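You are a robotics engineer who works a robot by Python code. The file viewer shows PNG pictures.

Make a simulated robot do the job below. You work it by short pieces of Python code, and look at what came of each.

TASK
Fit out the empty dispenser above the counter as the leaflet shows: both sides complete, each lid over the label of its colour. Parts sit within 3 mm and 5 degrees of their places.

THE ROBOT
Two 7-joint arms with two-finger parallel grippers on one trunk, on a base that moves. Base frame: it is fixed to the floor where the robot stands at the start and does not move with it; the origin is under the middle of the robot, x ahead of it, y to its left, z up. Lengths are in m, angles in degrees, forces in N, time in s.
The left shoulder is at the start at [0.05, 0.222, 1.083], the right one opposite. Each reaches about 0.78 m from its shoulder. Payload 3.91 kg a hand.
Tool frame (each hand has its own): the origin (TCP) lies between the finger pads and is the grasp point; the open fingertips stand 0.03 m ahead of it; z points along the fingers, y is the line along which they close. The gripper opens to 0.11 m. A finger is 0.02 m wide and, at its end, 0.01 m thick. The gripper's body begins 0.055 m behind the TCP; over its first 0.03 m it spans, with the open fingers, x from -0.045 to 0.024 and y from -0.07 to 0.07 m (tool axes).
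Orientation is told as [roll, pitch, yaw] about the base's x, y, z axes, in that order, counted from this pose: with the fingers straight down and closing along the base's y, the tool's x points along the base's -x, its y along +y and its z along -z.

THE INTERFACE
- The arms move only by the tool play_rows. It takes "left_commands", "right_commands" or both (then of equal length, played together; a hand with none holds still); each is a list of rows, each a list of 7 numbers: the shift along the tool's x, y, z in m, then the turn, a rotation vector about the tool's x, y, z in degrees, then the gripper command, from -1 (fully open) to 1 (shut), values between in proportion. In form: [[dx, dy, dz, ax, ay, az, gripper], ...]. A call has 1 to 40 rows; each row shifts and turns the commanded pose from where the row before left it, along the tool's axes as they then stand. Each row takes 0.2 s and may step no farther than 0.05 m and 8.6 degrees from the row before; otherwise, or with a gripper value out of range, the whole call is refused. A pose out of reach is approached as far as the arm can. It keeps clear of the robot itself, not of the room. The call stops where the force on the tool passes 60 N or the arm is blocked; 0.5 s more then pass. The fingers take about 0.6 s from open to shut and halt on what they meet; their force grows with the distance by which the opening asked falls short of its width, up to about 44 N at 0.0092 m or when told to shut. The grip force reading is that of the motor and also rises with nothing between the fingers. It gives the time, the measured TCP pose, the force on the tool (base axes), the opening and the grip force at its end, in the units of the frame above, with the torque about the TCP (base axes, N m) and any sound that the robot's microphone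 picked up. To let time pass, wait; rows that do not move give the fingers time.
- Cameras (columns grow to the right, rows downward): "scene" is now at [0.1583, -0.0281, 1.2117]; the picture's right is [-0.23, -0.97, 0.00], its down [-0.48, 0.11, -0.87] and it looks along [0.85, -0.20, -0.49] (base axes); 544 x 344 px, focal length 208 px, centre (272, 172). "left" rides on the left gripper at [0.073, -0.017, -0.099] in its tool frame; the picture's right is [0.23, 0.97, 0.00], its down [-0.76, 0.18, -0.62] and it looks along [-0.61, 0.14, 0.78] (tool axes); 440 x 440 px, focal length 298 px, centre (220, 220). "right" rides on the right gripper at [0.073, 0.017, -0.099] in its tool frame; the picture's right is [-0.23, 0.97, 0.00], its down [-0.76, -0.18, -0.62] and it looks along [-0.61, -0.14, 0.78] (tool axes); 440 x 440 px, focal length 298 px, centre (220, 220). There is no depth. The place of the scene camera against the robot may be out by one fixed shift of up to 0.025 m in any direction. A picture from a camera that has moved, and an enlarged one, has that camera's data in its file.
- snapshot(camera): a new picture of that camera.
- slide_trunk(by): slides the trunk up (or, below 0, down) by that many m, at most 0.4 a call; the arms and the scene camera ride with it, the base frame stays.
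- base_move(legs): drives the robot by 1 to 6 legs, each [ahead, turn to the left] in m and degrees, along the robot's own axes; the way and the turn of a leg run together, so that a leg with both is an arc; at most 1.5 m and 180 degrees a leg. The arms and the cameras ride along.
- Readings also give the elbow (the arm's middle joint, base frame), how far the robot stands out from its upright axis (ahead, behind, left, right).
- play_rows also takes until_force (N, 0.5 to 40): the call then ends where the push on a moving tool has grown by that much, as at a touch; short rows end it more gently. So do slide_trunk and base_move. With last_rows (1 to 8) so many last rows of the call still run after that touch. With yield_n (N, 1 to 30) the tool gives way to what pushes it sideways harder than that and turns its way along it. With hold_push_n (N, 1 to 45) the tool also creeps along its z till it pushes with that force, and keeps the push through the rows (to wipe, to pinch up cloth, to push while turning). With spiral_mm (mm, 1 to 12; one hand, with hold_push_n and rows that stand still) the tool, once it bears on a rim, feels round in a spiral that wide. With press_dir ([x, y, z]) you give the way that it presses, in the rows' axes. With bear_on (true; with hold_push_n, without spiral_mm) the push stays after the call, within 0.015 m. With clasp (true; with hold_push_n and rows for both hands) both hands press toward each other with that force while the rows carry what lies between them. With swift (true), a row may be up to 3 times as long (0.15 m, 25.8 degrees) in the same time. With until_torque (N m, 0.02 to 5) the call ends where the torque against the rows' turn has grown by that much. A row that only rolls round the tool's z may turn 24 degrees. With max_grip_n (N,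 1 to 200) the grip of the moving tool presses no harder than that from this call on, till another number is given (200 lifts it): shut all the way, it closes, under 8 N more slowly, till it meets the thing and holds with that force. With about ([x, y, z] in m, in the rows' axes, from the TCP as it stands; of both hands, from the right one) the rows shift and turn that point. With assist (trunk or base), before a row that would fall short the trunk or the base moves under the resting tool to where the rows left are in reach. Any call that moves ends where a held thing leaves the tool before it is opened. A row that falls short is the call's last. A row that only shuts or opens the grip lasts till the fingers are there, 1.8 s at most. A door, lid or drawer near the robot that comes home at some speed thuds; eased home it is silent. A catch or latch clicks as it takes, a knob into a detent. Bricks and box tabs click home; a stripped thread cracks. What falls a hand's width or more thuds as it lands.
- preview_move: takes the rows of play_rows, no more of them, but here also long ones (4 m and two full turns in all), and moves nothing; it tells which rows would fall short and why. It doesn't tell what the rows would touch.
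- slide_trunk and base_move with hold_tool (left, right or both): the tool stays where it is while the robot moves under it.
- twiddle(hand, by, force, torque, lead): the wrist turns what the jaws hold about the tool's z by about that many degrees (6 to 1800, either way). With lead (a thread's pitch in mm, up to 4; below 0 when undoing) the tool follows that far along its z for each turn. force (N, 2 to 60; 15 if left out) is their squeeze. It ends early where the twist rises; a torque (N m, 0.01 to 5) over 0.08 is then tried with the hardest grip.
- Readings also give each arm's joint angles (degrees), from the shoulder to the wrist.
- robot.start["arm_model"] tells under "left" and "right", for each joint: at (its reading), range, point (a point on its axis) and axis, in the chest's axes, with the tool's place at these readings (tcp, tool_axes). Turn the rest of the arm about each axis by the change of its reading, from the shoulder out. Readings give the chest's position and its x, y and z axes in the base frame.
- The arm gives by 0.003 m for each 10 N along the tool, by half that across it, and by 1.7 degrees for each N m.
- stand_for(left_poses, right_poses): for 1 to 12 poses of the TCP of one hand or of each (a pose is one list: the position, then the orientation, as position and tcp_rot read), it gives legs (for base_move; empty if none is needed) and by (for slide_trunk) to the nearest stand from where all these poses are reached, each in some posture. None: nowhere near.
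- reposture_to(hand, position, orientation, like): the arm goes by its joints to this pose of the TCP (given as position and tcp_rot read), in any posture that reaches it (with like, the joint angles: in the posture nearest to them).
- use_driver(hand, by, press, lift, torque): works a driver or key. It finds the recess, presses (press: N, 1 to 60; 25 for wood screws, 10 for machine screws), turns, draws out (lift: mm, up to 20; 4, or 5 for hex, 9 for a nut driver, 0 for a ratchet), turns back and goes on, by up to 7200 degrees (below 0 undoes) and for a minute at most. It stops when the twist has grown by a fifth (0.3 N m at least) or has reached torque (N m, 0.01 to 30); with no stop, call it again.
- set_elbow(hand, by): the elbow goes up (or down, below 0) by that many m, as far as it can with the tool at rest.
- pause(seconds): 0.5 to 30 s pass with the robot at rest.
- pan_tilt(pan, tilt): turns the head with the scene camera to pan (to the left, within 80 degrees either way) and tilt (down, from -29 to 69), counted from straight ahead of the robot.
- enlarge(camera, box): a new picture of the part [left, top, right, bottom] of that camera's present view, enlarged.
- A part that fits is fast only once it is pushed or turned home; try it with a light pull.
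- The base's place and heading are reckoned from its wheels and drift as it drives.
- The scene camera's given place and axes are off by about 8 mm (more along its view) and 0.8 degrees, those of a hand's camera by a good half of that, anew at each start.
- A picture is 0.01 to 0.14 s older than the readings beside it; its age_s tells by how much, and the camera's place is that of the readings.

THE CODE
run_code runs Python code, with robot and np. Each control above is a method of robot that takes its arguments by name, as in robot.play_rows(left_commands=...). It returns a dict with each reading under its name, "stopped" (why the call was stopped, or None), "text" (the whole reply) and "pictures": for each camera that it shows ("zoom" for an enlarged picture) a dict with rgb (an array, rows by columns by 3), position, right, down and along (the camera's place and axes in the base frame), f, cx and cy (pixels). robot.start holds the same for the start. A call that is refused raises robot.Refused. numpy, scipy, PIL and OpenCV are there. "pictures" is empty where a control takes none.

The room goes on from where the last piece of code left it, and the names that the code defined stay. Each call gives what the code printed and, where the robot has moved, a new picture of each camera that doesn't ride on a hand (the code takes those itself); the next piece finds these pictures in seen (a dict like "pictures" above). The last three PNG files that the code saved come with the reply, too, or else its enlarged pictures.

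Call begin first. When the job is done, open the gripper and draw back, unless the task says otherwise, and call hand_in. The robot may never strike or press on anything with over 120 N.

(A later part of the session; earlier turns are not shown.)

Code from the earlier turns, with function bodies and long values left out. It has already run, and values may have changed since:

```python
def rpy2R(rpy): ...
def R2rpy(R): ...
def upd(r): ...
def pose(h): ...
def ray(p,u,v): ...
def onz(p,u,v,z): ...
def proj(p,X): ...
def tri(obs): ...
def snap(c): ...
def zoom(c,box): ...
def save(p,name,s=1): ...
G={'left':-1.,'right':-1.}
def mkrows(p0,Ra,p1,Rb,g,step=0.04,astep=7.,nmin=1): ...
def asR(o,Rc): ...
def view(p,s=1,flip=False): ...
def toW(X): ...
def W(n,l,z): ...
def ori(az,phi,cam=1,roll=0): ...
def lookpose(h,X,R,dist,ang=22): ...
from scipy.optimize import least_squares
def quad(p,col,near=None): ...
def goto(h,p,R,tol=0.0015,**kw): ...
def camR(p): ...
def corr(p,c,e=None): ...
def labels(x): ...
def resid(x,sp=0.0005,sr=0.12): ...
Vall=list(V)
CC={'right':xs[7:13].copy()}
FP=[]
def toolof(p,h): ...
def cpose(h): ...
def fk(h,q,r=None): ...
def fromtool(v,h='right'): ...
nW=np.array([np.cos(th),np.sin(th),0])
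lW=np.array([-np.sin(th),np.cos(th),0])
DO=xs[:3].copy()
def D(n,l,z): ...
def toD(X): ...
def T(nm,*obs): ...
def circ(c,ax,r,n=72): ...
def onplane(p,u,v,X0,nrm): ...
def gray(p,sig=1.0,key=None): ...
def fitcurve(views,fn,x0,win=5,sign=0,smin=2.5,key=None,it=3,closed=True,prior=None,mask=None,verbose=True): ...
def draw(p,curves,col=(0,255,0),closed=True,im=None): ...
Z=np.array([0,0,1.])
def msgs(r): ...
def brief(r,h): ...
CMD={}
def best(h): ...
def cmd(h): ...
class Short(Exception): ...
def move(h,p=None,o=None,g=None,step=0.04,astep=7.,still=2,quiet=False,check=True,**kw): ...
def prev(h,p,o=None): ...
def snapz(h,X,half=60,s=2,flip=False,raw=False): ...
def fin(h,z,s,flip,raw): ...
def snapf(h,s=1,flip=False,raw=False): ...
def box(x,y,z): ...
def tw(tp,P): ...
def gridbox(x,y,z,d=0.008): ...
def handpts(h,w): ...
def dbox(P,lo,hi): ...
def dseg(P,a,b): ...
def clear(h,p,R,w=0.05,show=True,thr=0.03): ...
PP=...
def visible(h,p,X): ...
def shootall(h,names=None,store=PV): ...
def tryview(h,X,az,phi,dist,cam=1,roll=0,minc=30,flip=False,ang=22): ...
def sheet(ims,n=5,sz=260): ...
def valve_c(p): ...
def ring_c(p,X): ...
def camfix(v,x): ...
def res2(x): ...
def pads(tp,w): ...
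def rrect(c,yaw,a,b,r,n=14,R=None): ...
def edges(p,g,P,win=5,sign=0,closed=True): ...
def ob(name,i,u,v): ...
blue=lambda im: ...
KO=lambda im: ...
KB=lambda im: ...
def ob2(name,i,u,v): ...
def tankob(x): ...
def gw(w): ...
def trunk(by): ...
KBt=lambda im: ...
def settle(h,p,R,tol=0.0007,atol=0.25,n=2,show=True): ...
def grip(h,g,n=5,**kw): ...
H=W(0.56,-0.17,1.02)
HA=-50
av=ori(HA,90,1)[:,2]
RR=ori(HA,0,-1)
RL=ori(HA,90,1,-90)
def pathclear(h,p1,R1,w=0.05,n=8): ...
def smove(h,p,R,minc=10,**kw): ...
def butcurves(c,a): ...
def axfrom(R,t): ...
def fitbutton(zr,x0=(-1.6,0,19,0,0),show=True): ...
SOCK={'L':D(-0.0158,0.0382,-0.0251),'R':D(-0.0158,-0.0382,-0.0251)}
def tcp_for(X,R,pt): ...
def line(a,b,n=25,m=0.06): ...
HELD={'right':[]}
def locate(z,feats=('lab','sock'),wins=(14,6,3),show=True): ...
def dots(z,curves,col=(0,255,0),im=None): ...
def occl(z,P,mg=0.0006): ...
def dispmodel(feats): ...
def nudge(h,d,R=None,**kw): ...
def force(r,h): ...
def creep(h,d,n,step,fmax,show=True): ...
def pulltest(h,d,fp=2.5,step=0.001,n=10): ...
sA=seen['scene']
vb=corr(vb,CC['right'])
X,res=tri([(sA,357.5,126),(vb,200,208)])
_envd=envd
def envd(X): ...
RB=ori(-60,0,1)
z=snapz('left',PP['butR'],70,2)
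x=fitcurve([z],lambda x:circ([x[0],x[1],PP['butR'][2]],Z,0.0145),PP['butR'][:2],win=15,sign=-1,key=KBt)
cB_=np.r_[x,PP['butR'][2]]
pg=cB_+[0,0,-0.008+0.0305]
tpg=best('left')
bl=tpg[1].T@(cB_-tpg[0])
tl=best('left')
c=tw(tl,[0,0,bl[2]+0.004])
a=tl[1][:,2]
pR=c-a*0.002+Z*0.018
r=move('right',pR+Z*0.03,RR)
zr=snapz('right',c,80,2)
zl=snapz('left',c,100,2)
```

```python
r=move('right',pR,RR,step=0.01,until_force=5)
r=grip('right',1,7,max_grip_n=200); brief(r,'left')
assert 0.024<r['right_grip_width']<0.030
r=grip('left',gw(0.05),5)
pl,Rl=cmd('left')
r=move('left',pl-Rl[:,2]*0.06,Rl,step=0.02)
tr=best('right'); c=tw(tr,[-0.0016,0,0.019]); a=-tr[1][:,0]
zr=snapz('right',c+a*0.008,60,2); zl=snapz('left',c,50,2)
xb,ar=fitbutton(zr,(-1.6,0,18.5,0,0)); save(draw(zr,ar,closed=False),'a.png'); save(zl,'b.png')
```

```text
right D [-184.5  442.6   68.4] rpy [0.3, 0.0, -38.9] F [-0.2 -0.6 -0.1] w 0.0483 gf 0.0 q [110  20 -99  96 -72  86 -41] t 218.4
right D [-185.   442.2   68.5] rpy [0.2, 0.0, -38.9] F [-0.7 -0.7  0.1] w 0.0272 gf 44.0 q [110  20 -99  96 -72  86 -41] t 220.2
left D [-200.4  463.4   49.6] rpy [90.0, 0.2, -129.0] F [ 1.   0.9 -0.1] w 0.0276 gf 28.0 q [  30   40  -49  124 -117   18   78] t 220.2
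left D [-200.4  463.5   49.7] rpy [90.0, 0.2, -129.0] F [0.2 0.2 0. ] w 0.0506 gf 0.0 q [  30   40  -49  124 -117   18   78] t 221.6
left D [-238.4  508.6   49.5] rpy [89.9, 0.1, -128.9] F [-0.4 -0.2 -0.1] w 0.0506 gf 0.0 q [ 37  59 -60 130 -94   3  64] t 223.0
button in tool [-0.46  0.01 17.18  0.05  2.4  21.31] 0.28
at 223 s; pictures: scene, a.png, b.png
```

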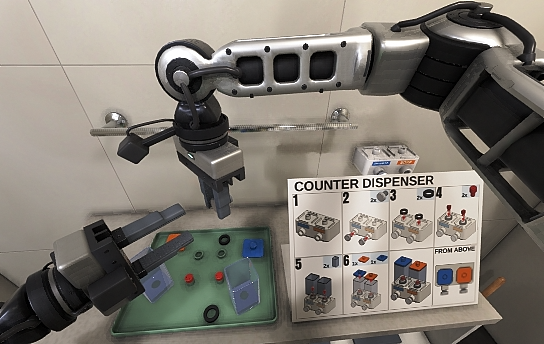

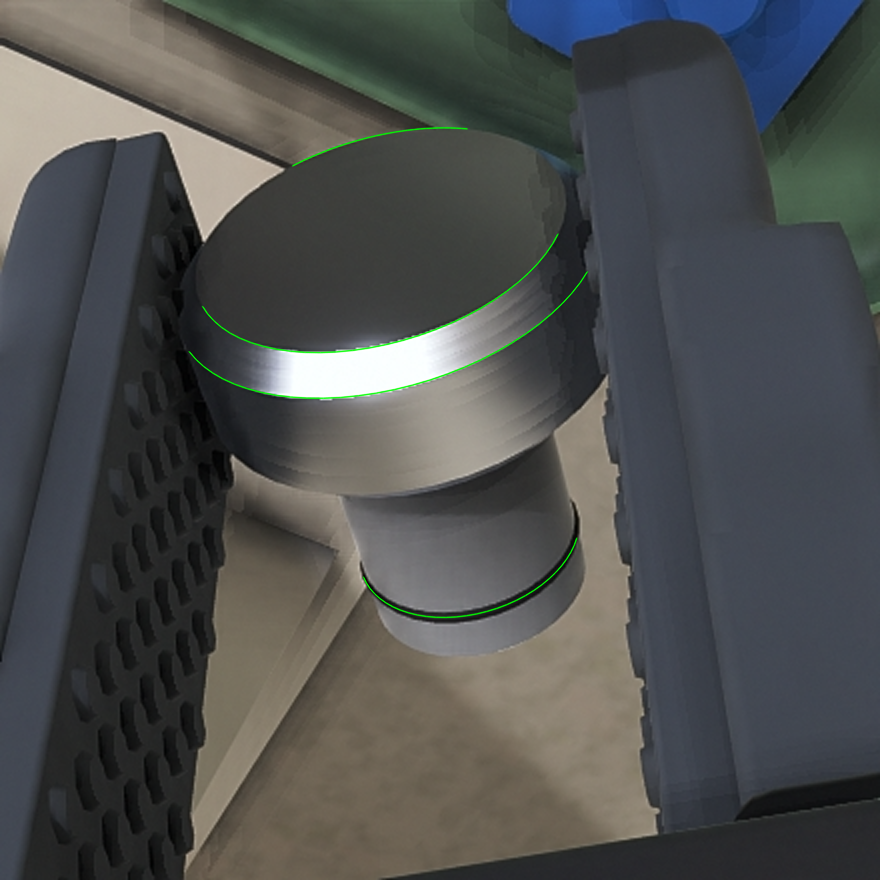

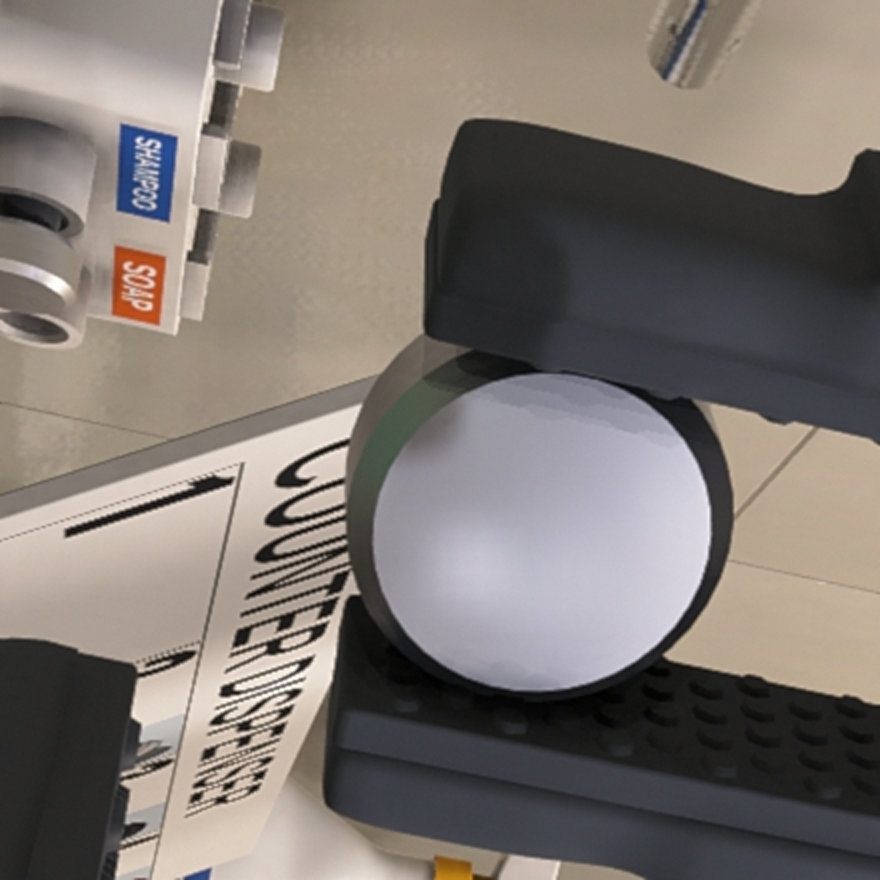

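```python
RI=ori(0,1.9,-1); tipT=np.array([-0.0271,0,0.0185])
HELD['right']=[((0.0055,0,0.0173),(-1,0,0),0.0145,0.0105),((0,0,0.018),(-1,0,0),0.0083,0.0275)]
p0,_=cmd('right')
r=smove('right',p0+Z*0.08,RR)
r=smove('right',W(0.62,-0.42,1.13),ori(-25,0,-1))
pa=tcp_for(SOCK['R']-nW*0.008,RI,tipT)
r=smove('right',pa+Z*0.14,RI)
r=smove('right',pa,RI,step=0.01,until_force=6)
def sockfix(s):
    z=snapz('right',D(-0.005,0.0,-0.015),130,2,True); q=locate(z,('lab','sock'+s)); e=toW(tw(q['tool'],tipT)-SOCK[s]); print('tip rel socket',e*1e3); return q,e
q,e=sockfix('R'); save(dots(q,q['model']),'a.png')
r=nudge('right',W(-0.003-e[0],-e[1],-e[2]),step=0.003)
q,e=sockfix('R'); save(dots(q,q['model']),'b.png')
```

```text
path (105.0, 'body', 'leaflet')
right D [-183.9  444.6  149. ] rpy [0.2, 0.0, -38.9] F [ 0.4 -0.6  0.7] w 0.0272 gf 44.1 q [116  18 -93  89 -65  96 -44] t 224.1
   elbow [ 0.522 -0.448  1.272]
path (67.3, 'finger', 'leaflet')
right D [-122.5  190.   161.7] rpy [0.1, -0.1, -14.2] F [ 0.3 -0.9 -0.2] w 0.0272 gf 43.9 q [118  59 -92 100 -72 108 -96] t 226.2
   elbow [ 0.463 -0.643  1.224]
path (63.6, 'finger', 'leaflet')
right D [-49.5 -41.2 133.4] rpy [0.1, -2.3, 11.1] F [ 0.6 -0.9 -0.1] w 0.0272 gf 43.7 q [ 115   73  -94   70  -90  109 -168] t 228.1
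   elbow [ 0.416 -0.691  1.188]
path (15.2, 'cam', 'leaflet')
right D [-50.3 -39.   -6.6] rpy [0.2, -2.3, 11.1] F [ 0.  -0.1 -0.2] w 0.0272 gf 44.1 q [  98   78  -98   78  -89   87 -165] t 234.2
   elbow [ 0.4   -0.706  1.154]
locate [-21.72   5.75  22.11] [ 0.    0.01 -0.  ] n 24 med 0.76
tip rel socket [-27.3452   6.0755  22.4119]
right D [-35.9 -43.6 -35.3] rpy [0.1, -0.7, 11.4] F [-23.3   5.2  -9. ] w 0.0272 gf 44.0 q [  97   74 -104   70  -86   83 -169] t 237.1
locate [-0.24  0.02  0.02] [-0.  0.  0.] n 23 med 0.47
tip rel socket [  7.2539  -5.7146 -28.822 ]
at 237 s; pictures: scene, a.png, b.png
```

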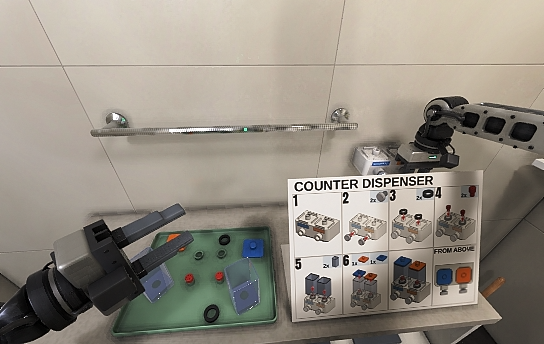

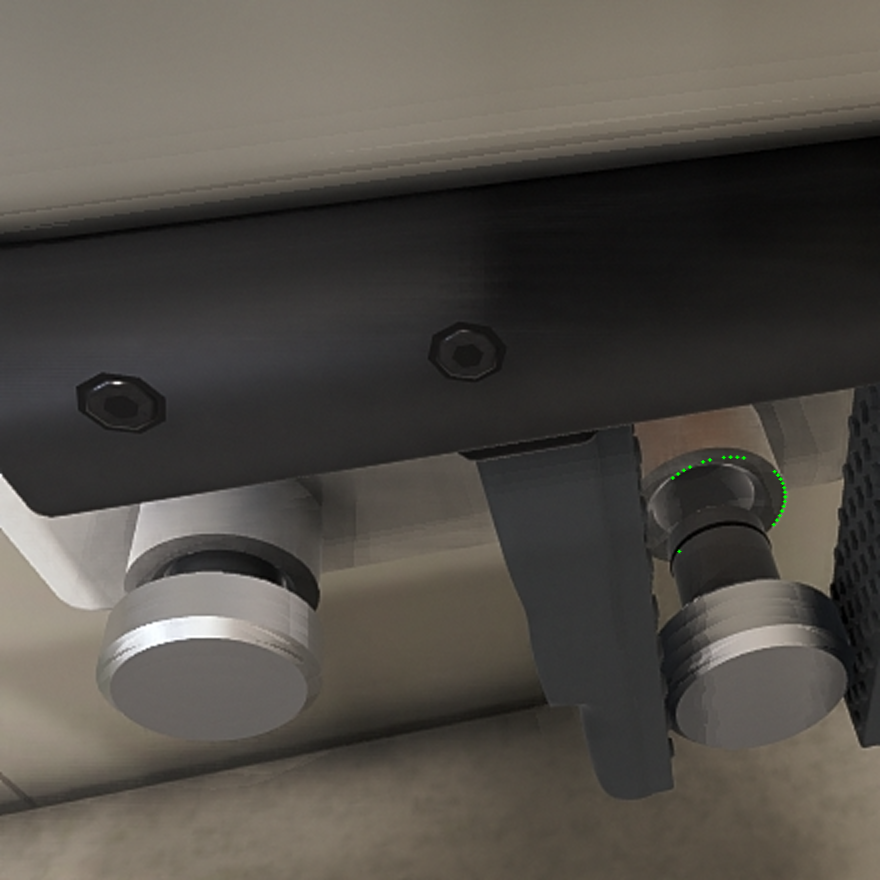

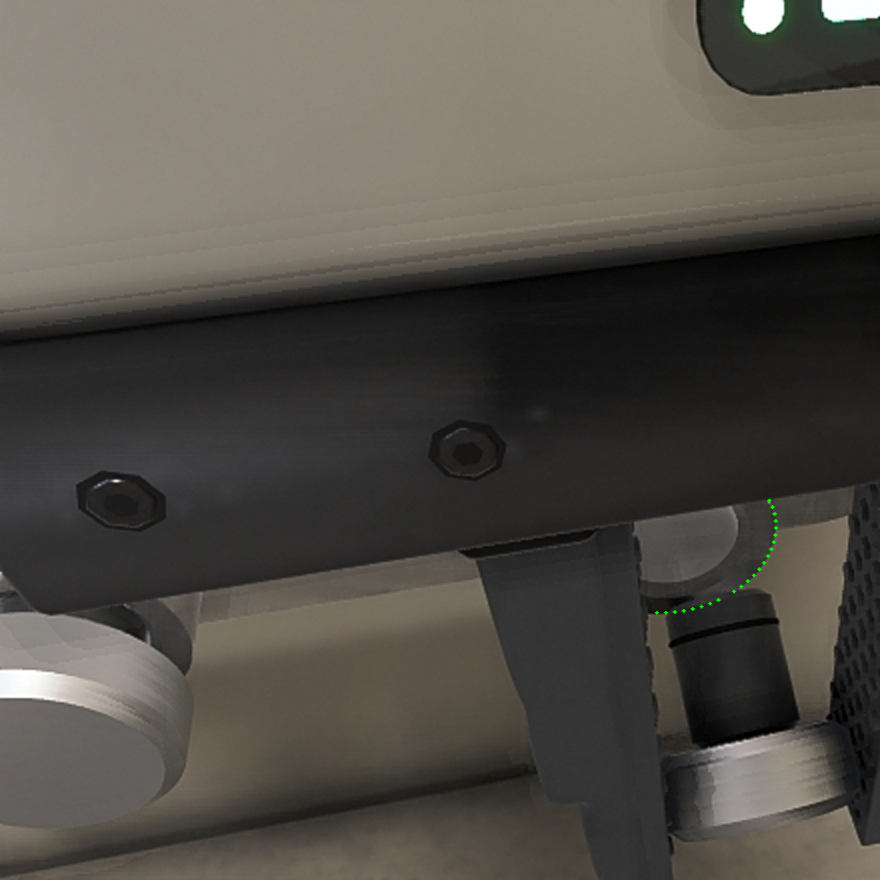

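```python
def rel(h,d,n=1,still=3,**kw):
    _,Rc=pose(h); s=Rc.T@np.array(d)/n
    r=upd(robot.play_rows(**{h+'_commands':[[*map(float,s),0,0,0,G[h]]]*n+[[0,0,0,0,0,0,G[h]]]*still},**kw)); CMD[h]=None; brief(r,h); return r
sb=zoom('scene',[280,110,500,250]); save(sb,'c.png',2)
r=rel('right',W(-0.014,0,0.002),4)
r=rel('right',W(-0.0103,0.0061,0.0204),5,until_force=6)
z=snapz('right',D(-0.03,-0.02,-0.015),130,2,True); save(z,'a.png')
```

```text
right D [-40.6 -44.4 -30.7] rpy [0.1, -1.9, 11.1] F [-2.5 -0.3 -2.8] w 0.0272 gf 43.6 q [  98   76 -103   74  -87   83 -168] t 238.6
right D [-50.8 -39.5  -6.3] rpy [0.1, -2.2, 11.2] F [ 0.1 -0.2 -0.4] w 0.0272 gf 43.8 q [ 100   78 -102   78  -88   87 -165] t 240.4
at 240 s; pictures: scene, c.png, a.png
```

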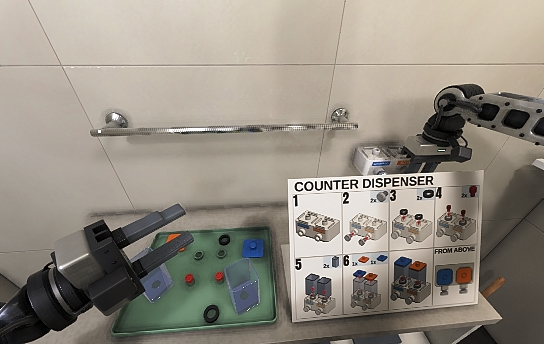

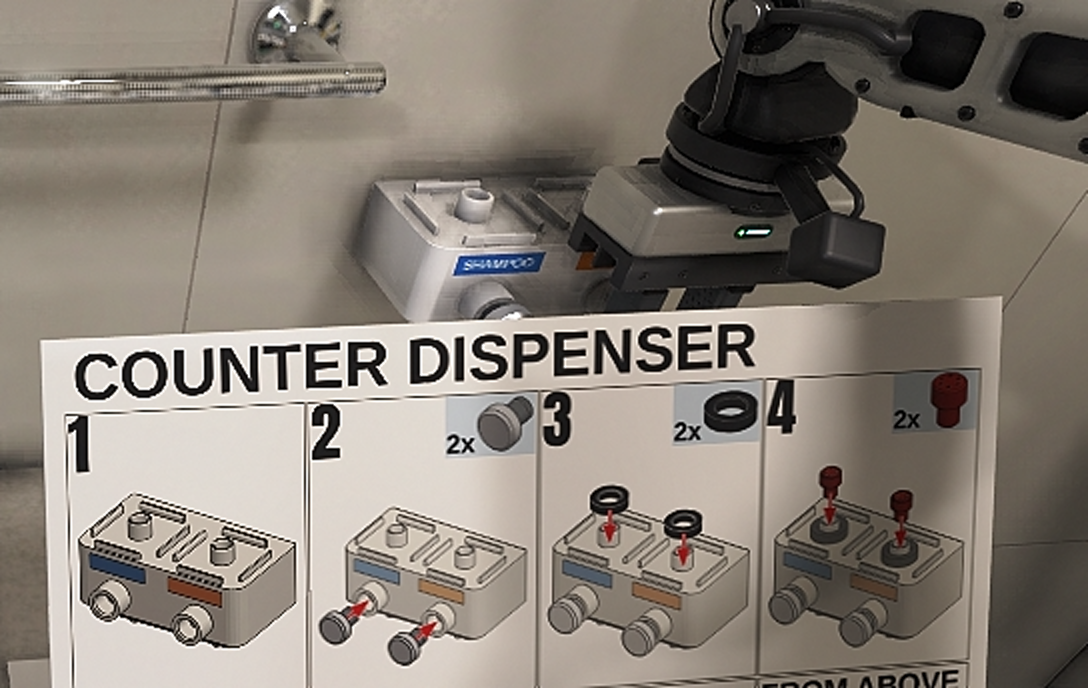

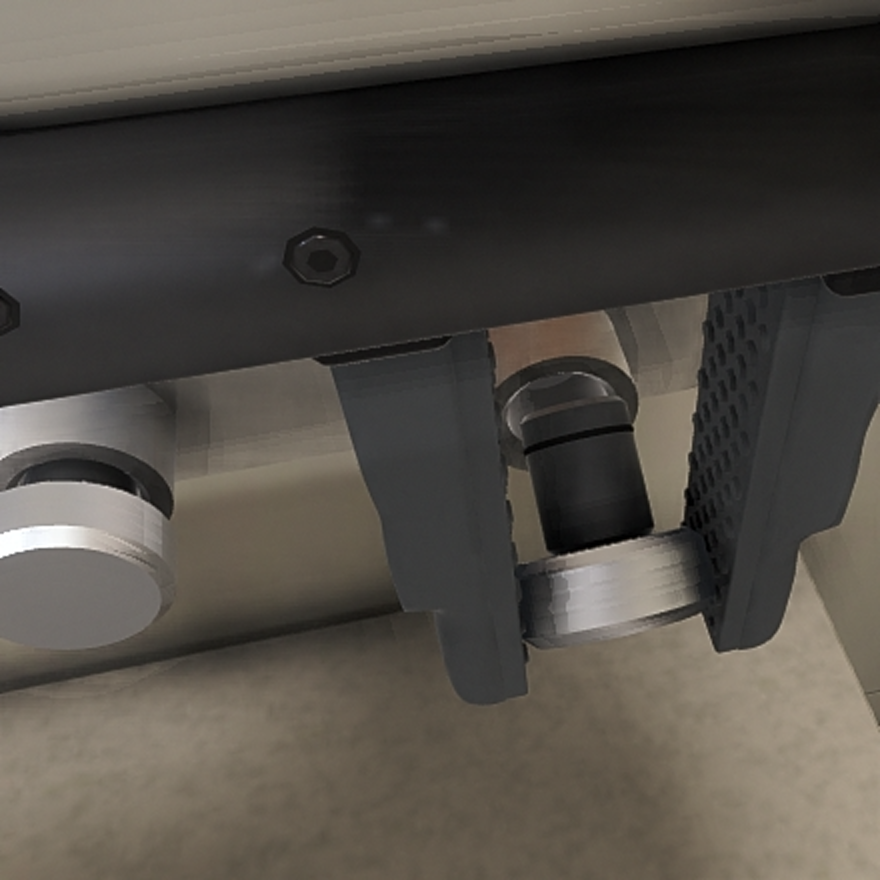

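```python
r=nudge('right',W(-0.004,0,0),quiet=True)
r=nudge('right',Z*0.14,step=0.02,until_force=6)
r=smove('right',W(0.62,-0.42,1.13),ori(-25,0,-1))
r=smove('right',H+[0,0,0.09],RR)
tr=best('right'); zr=snapz('right',tw(tr,[-0.008,0,0.012]),60,2); tr=zr['tool']
def axfrom(R,t):
    v=R@np.array([-np.cos(t[1]),t[0],np.sin(t[1])]); return v/np.linalg.norm(v)
c=tw(tr,[0.001,0,0.021]); a=axfrom(tr[1],[0,np.radians(-35)])
save(draw(zr,butcurves(c,a)),'a.png')
zl=snapz('left',c,70,2); save(draw(zl,butcurves(c,a)),'b.png')
```

```text
right D [-52.7 -39.6 132.9] rpy [0.1, -2.2, 11.2] F [0.1 0.6 0. ] w 0.0272 gf 44.0 q [ 113   73  -91   72  -91  109 -167] t 247.3
path (63.5, 'finger', 'leaflet')
right D [-120.8  192.6  160.2] rpy [0.0, 0.1, -13.9] F [-0.4  0.2 -0.2] w 0.0272 gf 43.9 q [117  58 -92  99 -72 108 -96] t 249.6
   elbow [ 0.461 -0.642  1.221]
path (63.7, 'finger', 'leaflet')
right D [-180.5  442.5  141.2] rpy [-0.2, 0.1, -38.9] F [-0.1  0.6 -0.1] w 0.0272 gf 44.5 q [115  19 -93  89 -66  95 -44] t 251.6
   elbow [ 0.525 -0.458  1.268]
at 252 s; pictures: scene, a.png, b.png
```

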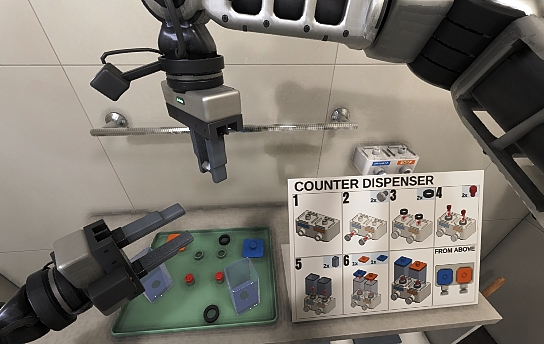

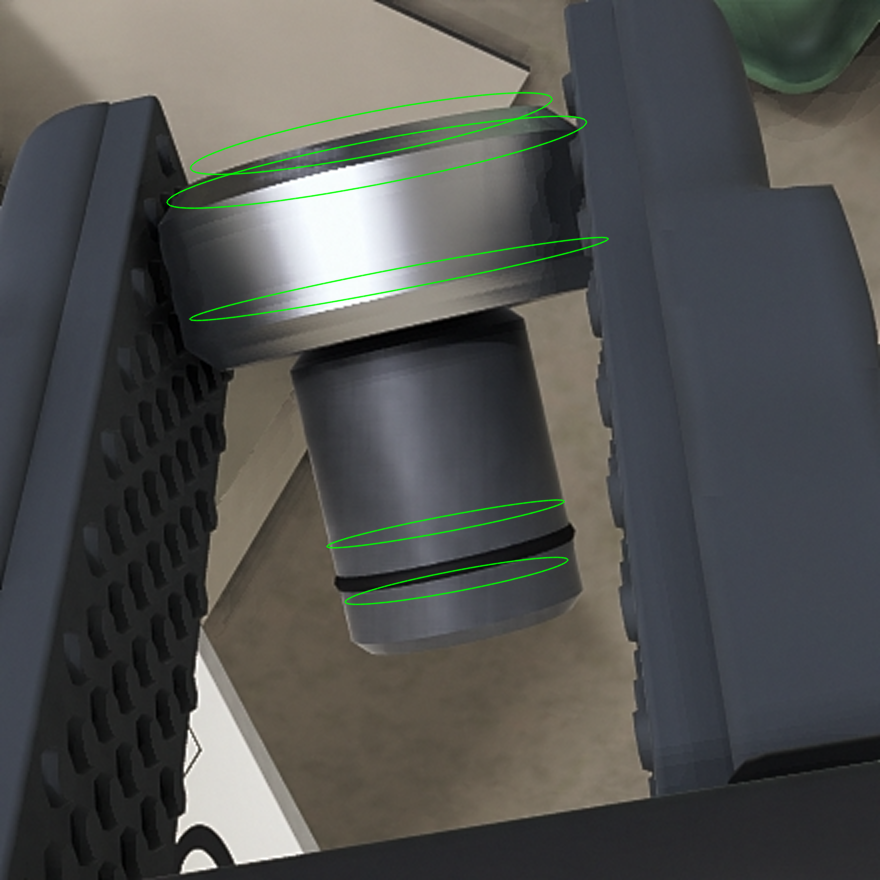

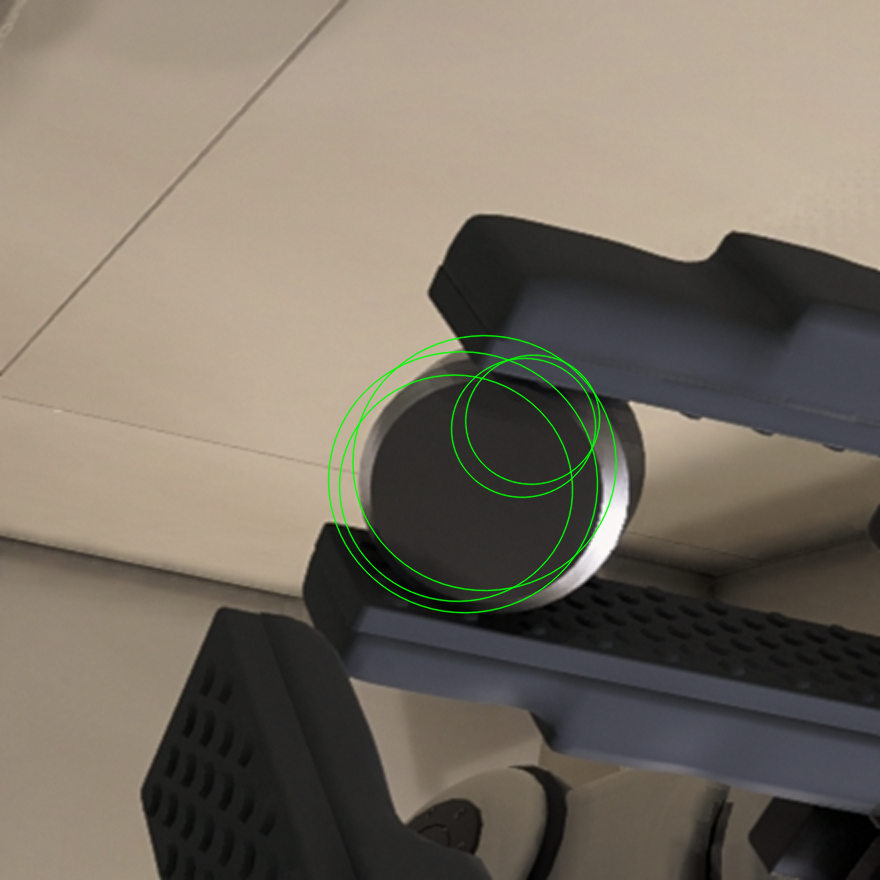

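```python
def butarcs(tr,x):
    c=tw(tr,np.array(x[:3])/1e3); a=axfrom(tr[1],np.radians(x[3:5])); u=np.cross(a,tr[1][:,2]);u/=np.linalg.norm(u); up=np.cross(a,u)
    if up@tr[1][:,2]>0: up=-up
    A=lambda s,r,t0,t1:c+a*s+r*(np.outer(np.cos(np.radians(np.linspace(t0,t1,60))),up)+np.outer(np.sin(np.radians(np.linspace(t0,t1,60))),u))
    return [A(-0.006,0.0125,-70,70),A(-0.004,0.0145,-65,65),A(0.0213,0.00825,-80,80)]
pts=[[(230,169),(350,135),(480,110)],[(270,181),(350,162),(450,143),(530,134)],[(345,584),(450,567),(560,538)]]
def f(x):
    o=[]
    for P,pp in zip(butarcs(tr,x),pts):
        uv=proj(zr,P); uv=uv[np.argsort(uv[:,0])]
        o+=[np.interp(u,uv[:,0],uv[:,1])-v for u,v in pp]
    return np.r_[o,x[1]/0.2,x[3]/0.5,(x[2]-17.5)/1]
x=least_squares(f,[-0.5,0,17.3,0,-41]).x; print(x,f(x).round(1))
g=gray(zr,1.2)
for win in (6,4):
    E=[edges(zr,g if i<2 else -g,P,win,0 if i<2 else ('r',10),closed=False) for i,P in enumerate(butarcs(tr,x))]
    f2=lambda x:np.concatenate([((proj(zr,P)-e[0])*e[1]).sum(1)[e[2]>1.0] for P,e in zip(butarcs(tr,x),E)]+[[x[1]/0.3,x[3]/1,(x[2]-17.5)/1]])
    s=least_squares(f2,x,loss='soft_l1',f_scale=0.7);x=s.x; print(x,np.median(np.abs(s.fun)))
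xt=x
save(draw(zr,butarcs(tr,x),closed=False),'a.png')
c=tw(tr,x[:3]/1e3); a=axfrom(tr[1],np.radians(x[3:5])); save(draw(zl,butcurves(c,a)),'b.png')
RT=ori(HA,x[4],-1); print(toW(axfrom(RT,np.radians(x[3:5]))))
prev('right',tcp_for(H,RT,x[:3]/1e3),RT); clear('right',tcp_for(H,RT,x[:3]/1e3),RT)
```

```text
[  1.4976   0.1183  17.0871   1.2726 -36.6904] [-1.6 -1.5  1.7  1.6  0.5  0.2 -0.5 -0.  -1.5  1.2  0.6  2.5 -0.4]
[  2.4459   0.2898  16.1044   1.6541 -34.2016] 0.28248154388294744
[  2.4881   0.2516  16.0725   1.6744 -34.0664] 0.29369214407688754
[ 0.6649 -0.7469  0.    ]
every row is in reach
[(50.6, 'body', 'leaflet')]
at 252 s; pictures: scene, a.png, b.png
```

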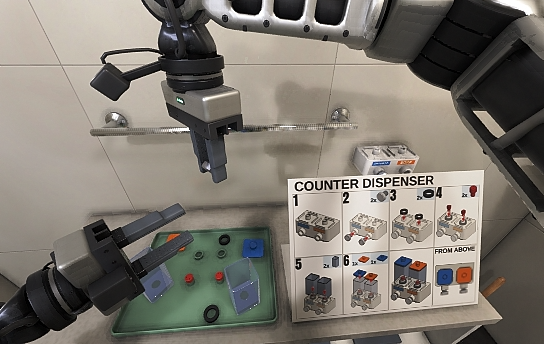

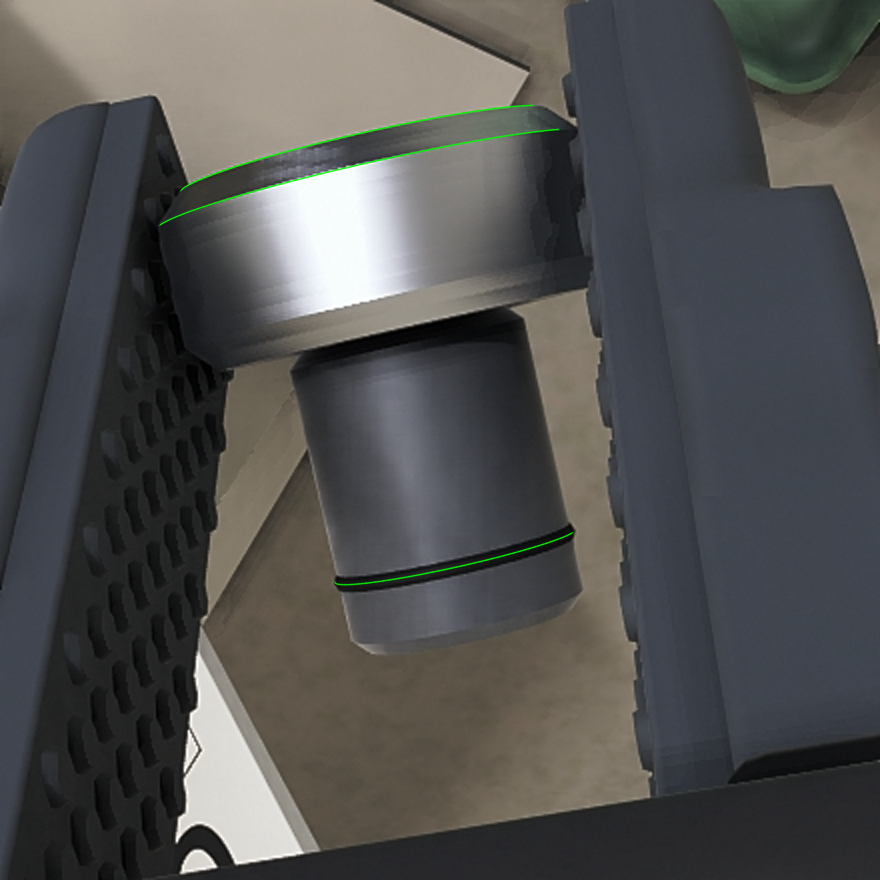

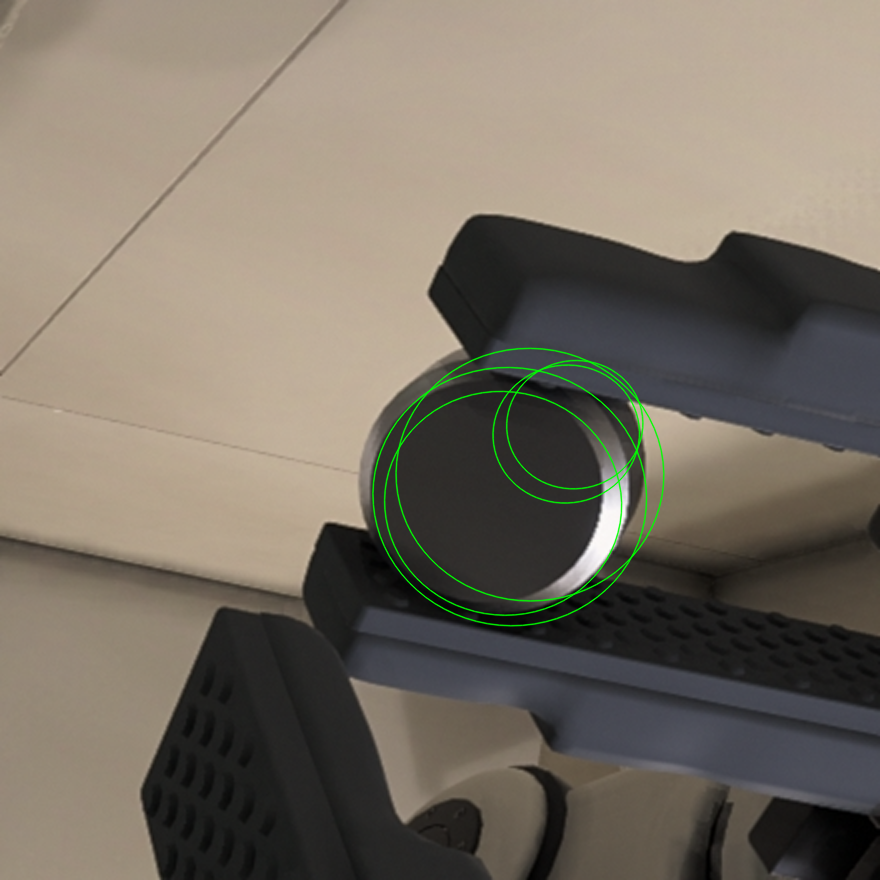

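```python
ct=np.array([1.3,0.2,17.5])/1e3
RT=ori(HA,-34.5,-1)
r=smove('right',tcp_for(H,RT,ct),RT)
tr=best('right'); c=tw(tr,ct); a=axfrom(tr[1],np.radians([0.5,-34.5])); print(toW(c),toW(a))
r=smove('left',c-av*(0.027+0.025),RL,g=gw(0.05))
zl=snapz('left',c,70,2); zr=snapz('right',c,80,2)
save(draw(zl,butcurves(c,a)),'a.png'); save(draw(zr,butcurves(c,a)+pads(zl['tool'],0.05),closed=False),'b.png')
```

```text
path (51.2, 'body', 'leaflet')
right D [-173.5  433.6   64.5] rpy [0.1, 34.6, -38.9] F [ 0.1  0.1 -0.5] w 0.0272 gf 44.8 q [ 94  35 -87  93 -57  76 -59] t 253.2
   elbow [ 0.538 -0.533  1.164]
[ 0.5618 -0.1696  1.0201] [ 0.649  -0.7608 -0.0029]
path (102.2, 'body', 'tankL')
left D [-215.3  482.2   52. ] rpy [89.9, 0.3, -129.1] F [ 0.5 -0.2 -0. ] w 0.0506 gf 0.0 q [  31   46  -50  126 -110   13   75] t 254.0
   elbow [0.201 0.209 0.966]
at 254 s; pictures: scene, a.png, b.png
```

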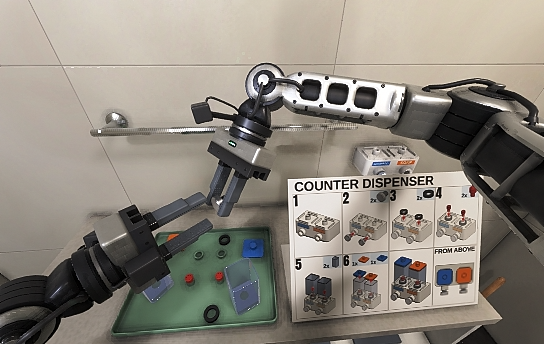

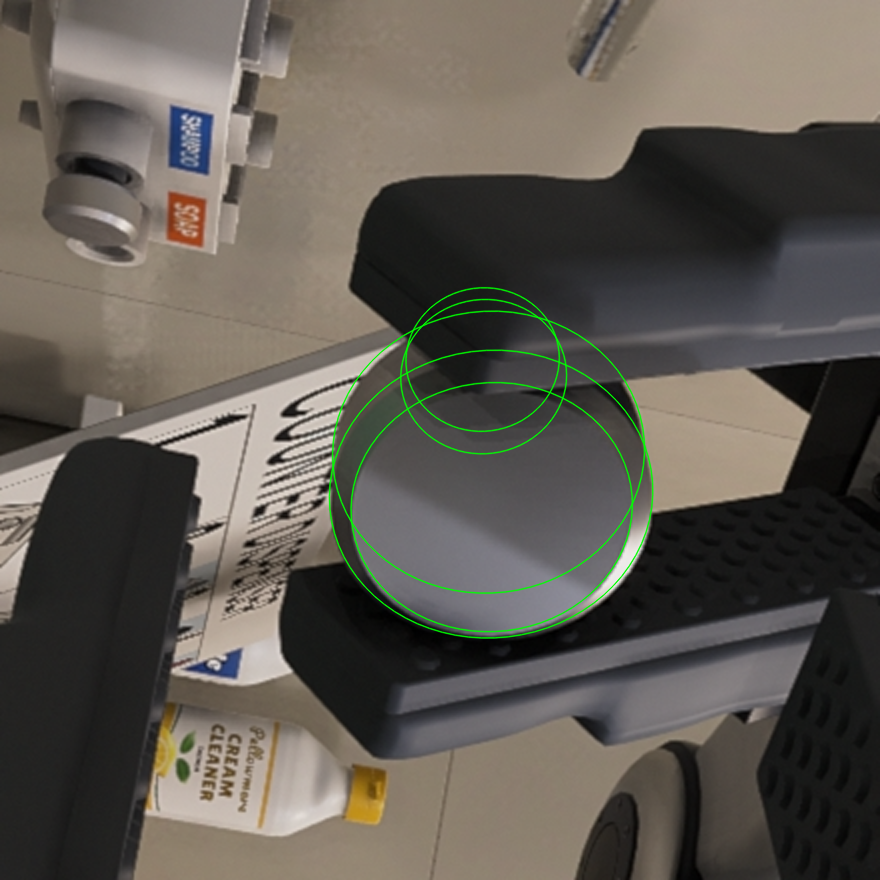

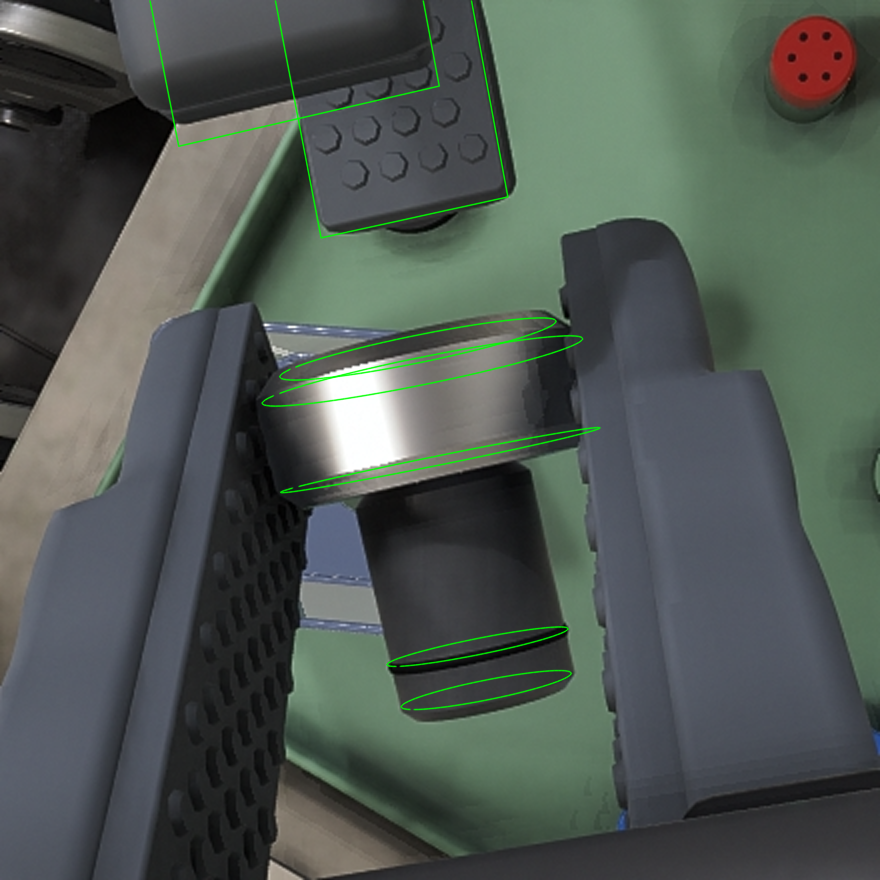

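```python
r=nudge('left',av*0.025-tr[1][:,1]*0.0004,step=0.005,until_force=4)
assert not r['stopped']
r=grip('left',1,7,max_grip_n=30); brief(r,'right')
assert 0.025<r['left_grip_width']<0.03
r=grip('right',gw(0.048),5)
p0,Rc=cmd('right')
r=move('right',p0-Rc[:,2]*0.06,Rc,step=0.02,until_force=5)
tl=best('left'); c=tw(tl,[0,0,0.027]); a=tl[1][:,2]; pR=c-a*0.002+Z*0.018
r=smove('right',pR+Z*0.06,RR)
r=move('right',pR+Z*0.03,RR); settle('right',pR+Z*0.03,RR,tol=0.001,n=1)
zr=snapz('right',c,80,2); zl=snapz('left',c,100,2)
save(draw(zr,butcurves(c,a)),'a.png');save(draw(zl,butcurves(c,a)),'b.png')
```

```text
left D [-199.2  462.5   50.9] rpy [90.2, 0.4, -129.1] F [-0.  -0.2 -0.1] w 0.0506 gf 0.0 q [  30   39  -49  124 -116   18   77] t 255.8
left D [-199.5  462.5   50.6] rpy [90.1, 0.3, -129.1] F [-0.  -0.2 -0.1] w 0.0277 gf 26.2 q [  30   39  -49  123 -116   18   77] t 258.2
right D [-173.6  433.5   64.5] rpy [0.0, 34.5, -39.0] F [-0.1 -0.   0.1] w 0.0272 gf 44.1 q [ 94  35 -87  93 -57  76 -59] t 258.2
right D [-173.6  433.4   64.5] rpy [0.0, 34.5, -39.0] F [0.1 0.2 0.1] w 0.0483 gf 0.1 q [ 94  35 -87  93 -57  76 -59] t 259.6
right D [-151.3  407.9  115.1] rpy [0.0, 34.5, -39.0] F [-0.1  0.1  0.4] w 0.0483 gf 0.0 q [ 98  36 -84  88 -54  84 -61] t 262.6
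path (76.6, 'body', 'rail')
right D [-181.   441.3  127.7] rpy [0.0, -0.2, -39.1] F [-0.1  0.4  0.4] w 0.0483 gf 0.1 q [114  19 -94  90 -67  94 -43] t 264.2
   elbow [ 0.524 -0.455  1.259]
right D [-182.1  442.6   97.4] rpy [0.0, -0.1, -38.9] F [ 0.   0.3 -0.7] w 0.0483 gf 0.1 q [111  19 -96  93 -70  91 -42] t 264.8
settled [0.5 0.4 0.5] [-0.03 -0.01 -0.  ]
at 266 s; pictures: scene, a.png, b.png
```

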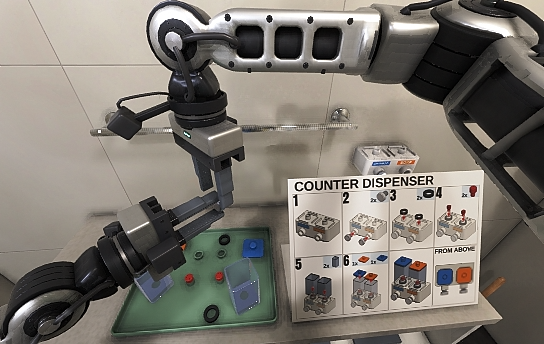

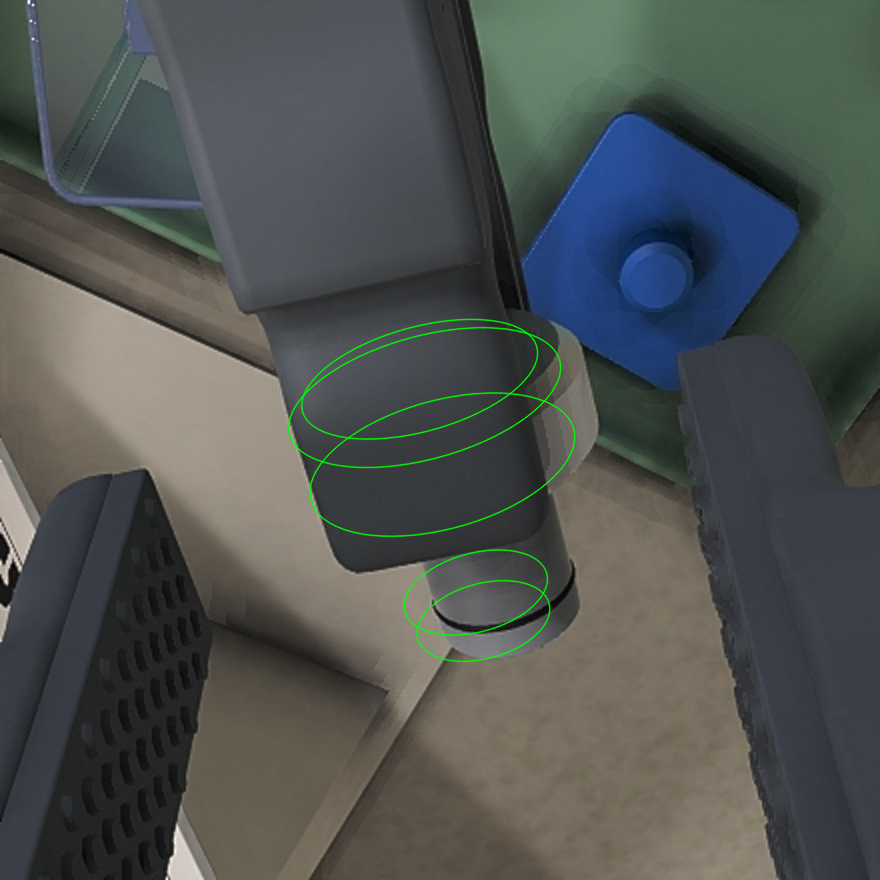

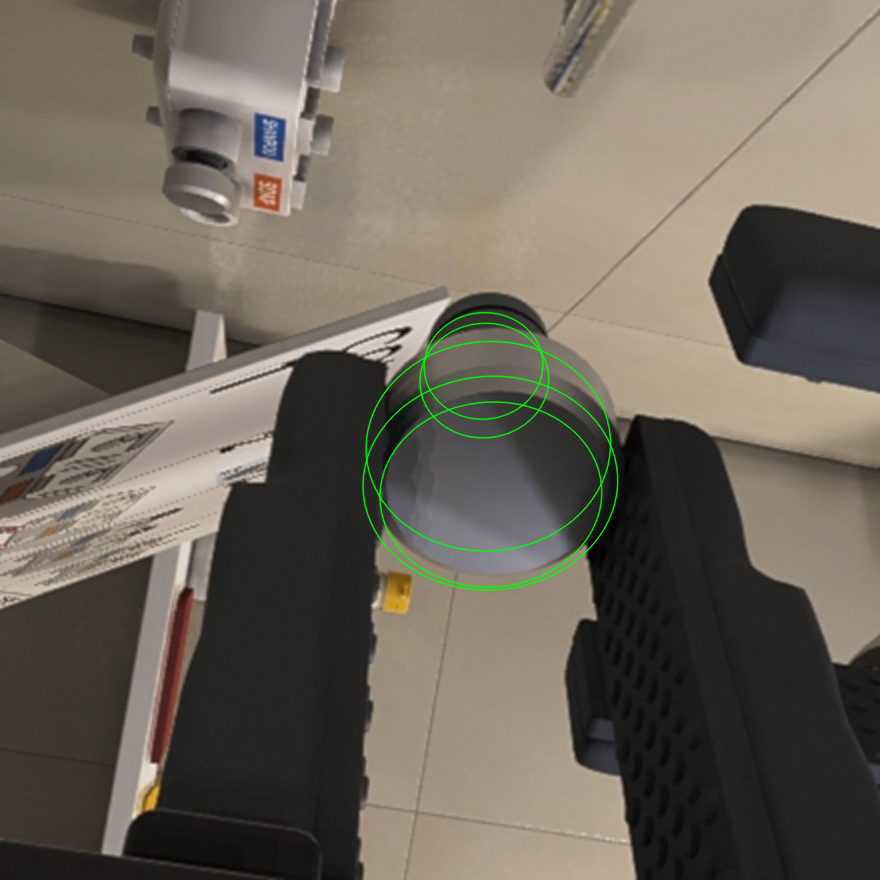

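```python
r=nudge('right',RR[:,1]*0.0033,quiet=True)
r=nudge('right',-Z*0.03,step=0.01,until_force=4)
assert not r['stopped']
r=grip('right',1,7,max_grip_n=200); brief(r,'left')
assert 0.024<r['right_grip_width']<0.030
r=grip('left',gw(0.05),5)
pl,Rl=cmd('left')
r=move('left',pl-Rl[:,2]*0.06,Rl,step=0.02,until_force=5)
tr=best('right'); c=tw(tr,[-0.0016,0,0.019]); a=-tr[1][:,0]
zr=snapz('right',c+a*0.008,60,2); zl=snapz('left',c,50,2)
xb,ar=fitbutton(zr,(-1.4,0,18.,0,0)); save(draw(zr,ar,closed=False),'a.png'); save(zl,'b.png')
```

```text
right D [-180.9  445.2   69.3] rpy [0.0, 0.0, -38.9] F [ 0.2  0.1 -0.4] w 0.0483 gf 0.1 q [108  20 -97  94 -73  88 -42] t 268.3
right D [-181.4  444.8   69.3] rpy [-0.2, -0.1, -38.9] F [-1.8 -1.2  0.4] w 0.0273 gf 43.9 q [108  20 -97  94 -73  88 -42] t 270.1
left D [-197.6  462.5   50.4] rpy [90.2, 0.2, -128.9] F [ 1.6  1.5 -0. ] w 0.0277 gf 25.9 q [  30   39  -49  123 -116   18   77] t 270.1
left D [-198.6  463.    51.5] rpy [90.2, 0.2, -128.9] F [ 0.5  0.3 -0.1] w 0.0505 gf 0.1 q [  30   39  -48  124 -116   18   78] t 271.5
left D [-237.   509.    50.7] rpy [90.1, 0.2, -128.8] F [-0.2 -0.1  0.1] w 0.0505 gf 0.0 q [ 36  58 -58 130 -93   4  62] t 274.5
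button in tool [-0.56  0.01 17.6   1.81  0.48 21.33] 0.24
at 275 s; pictures: scene, a.png, b.png
```

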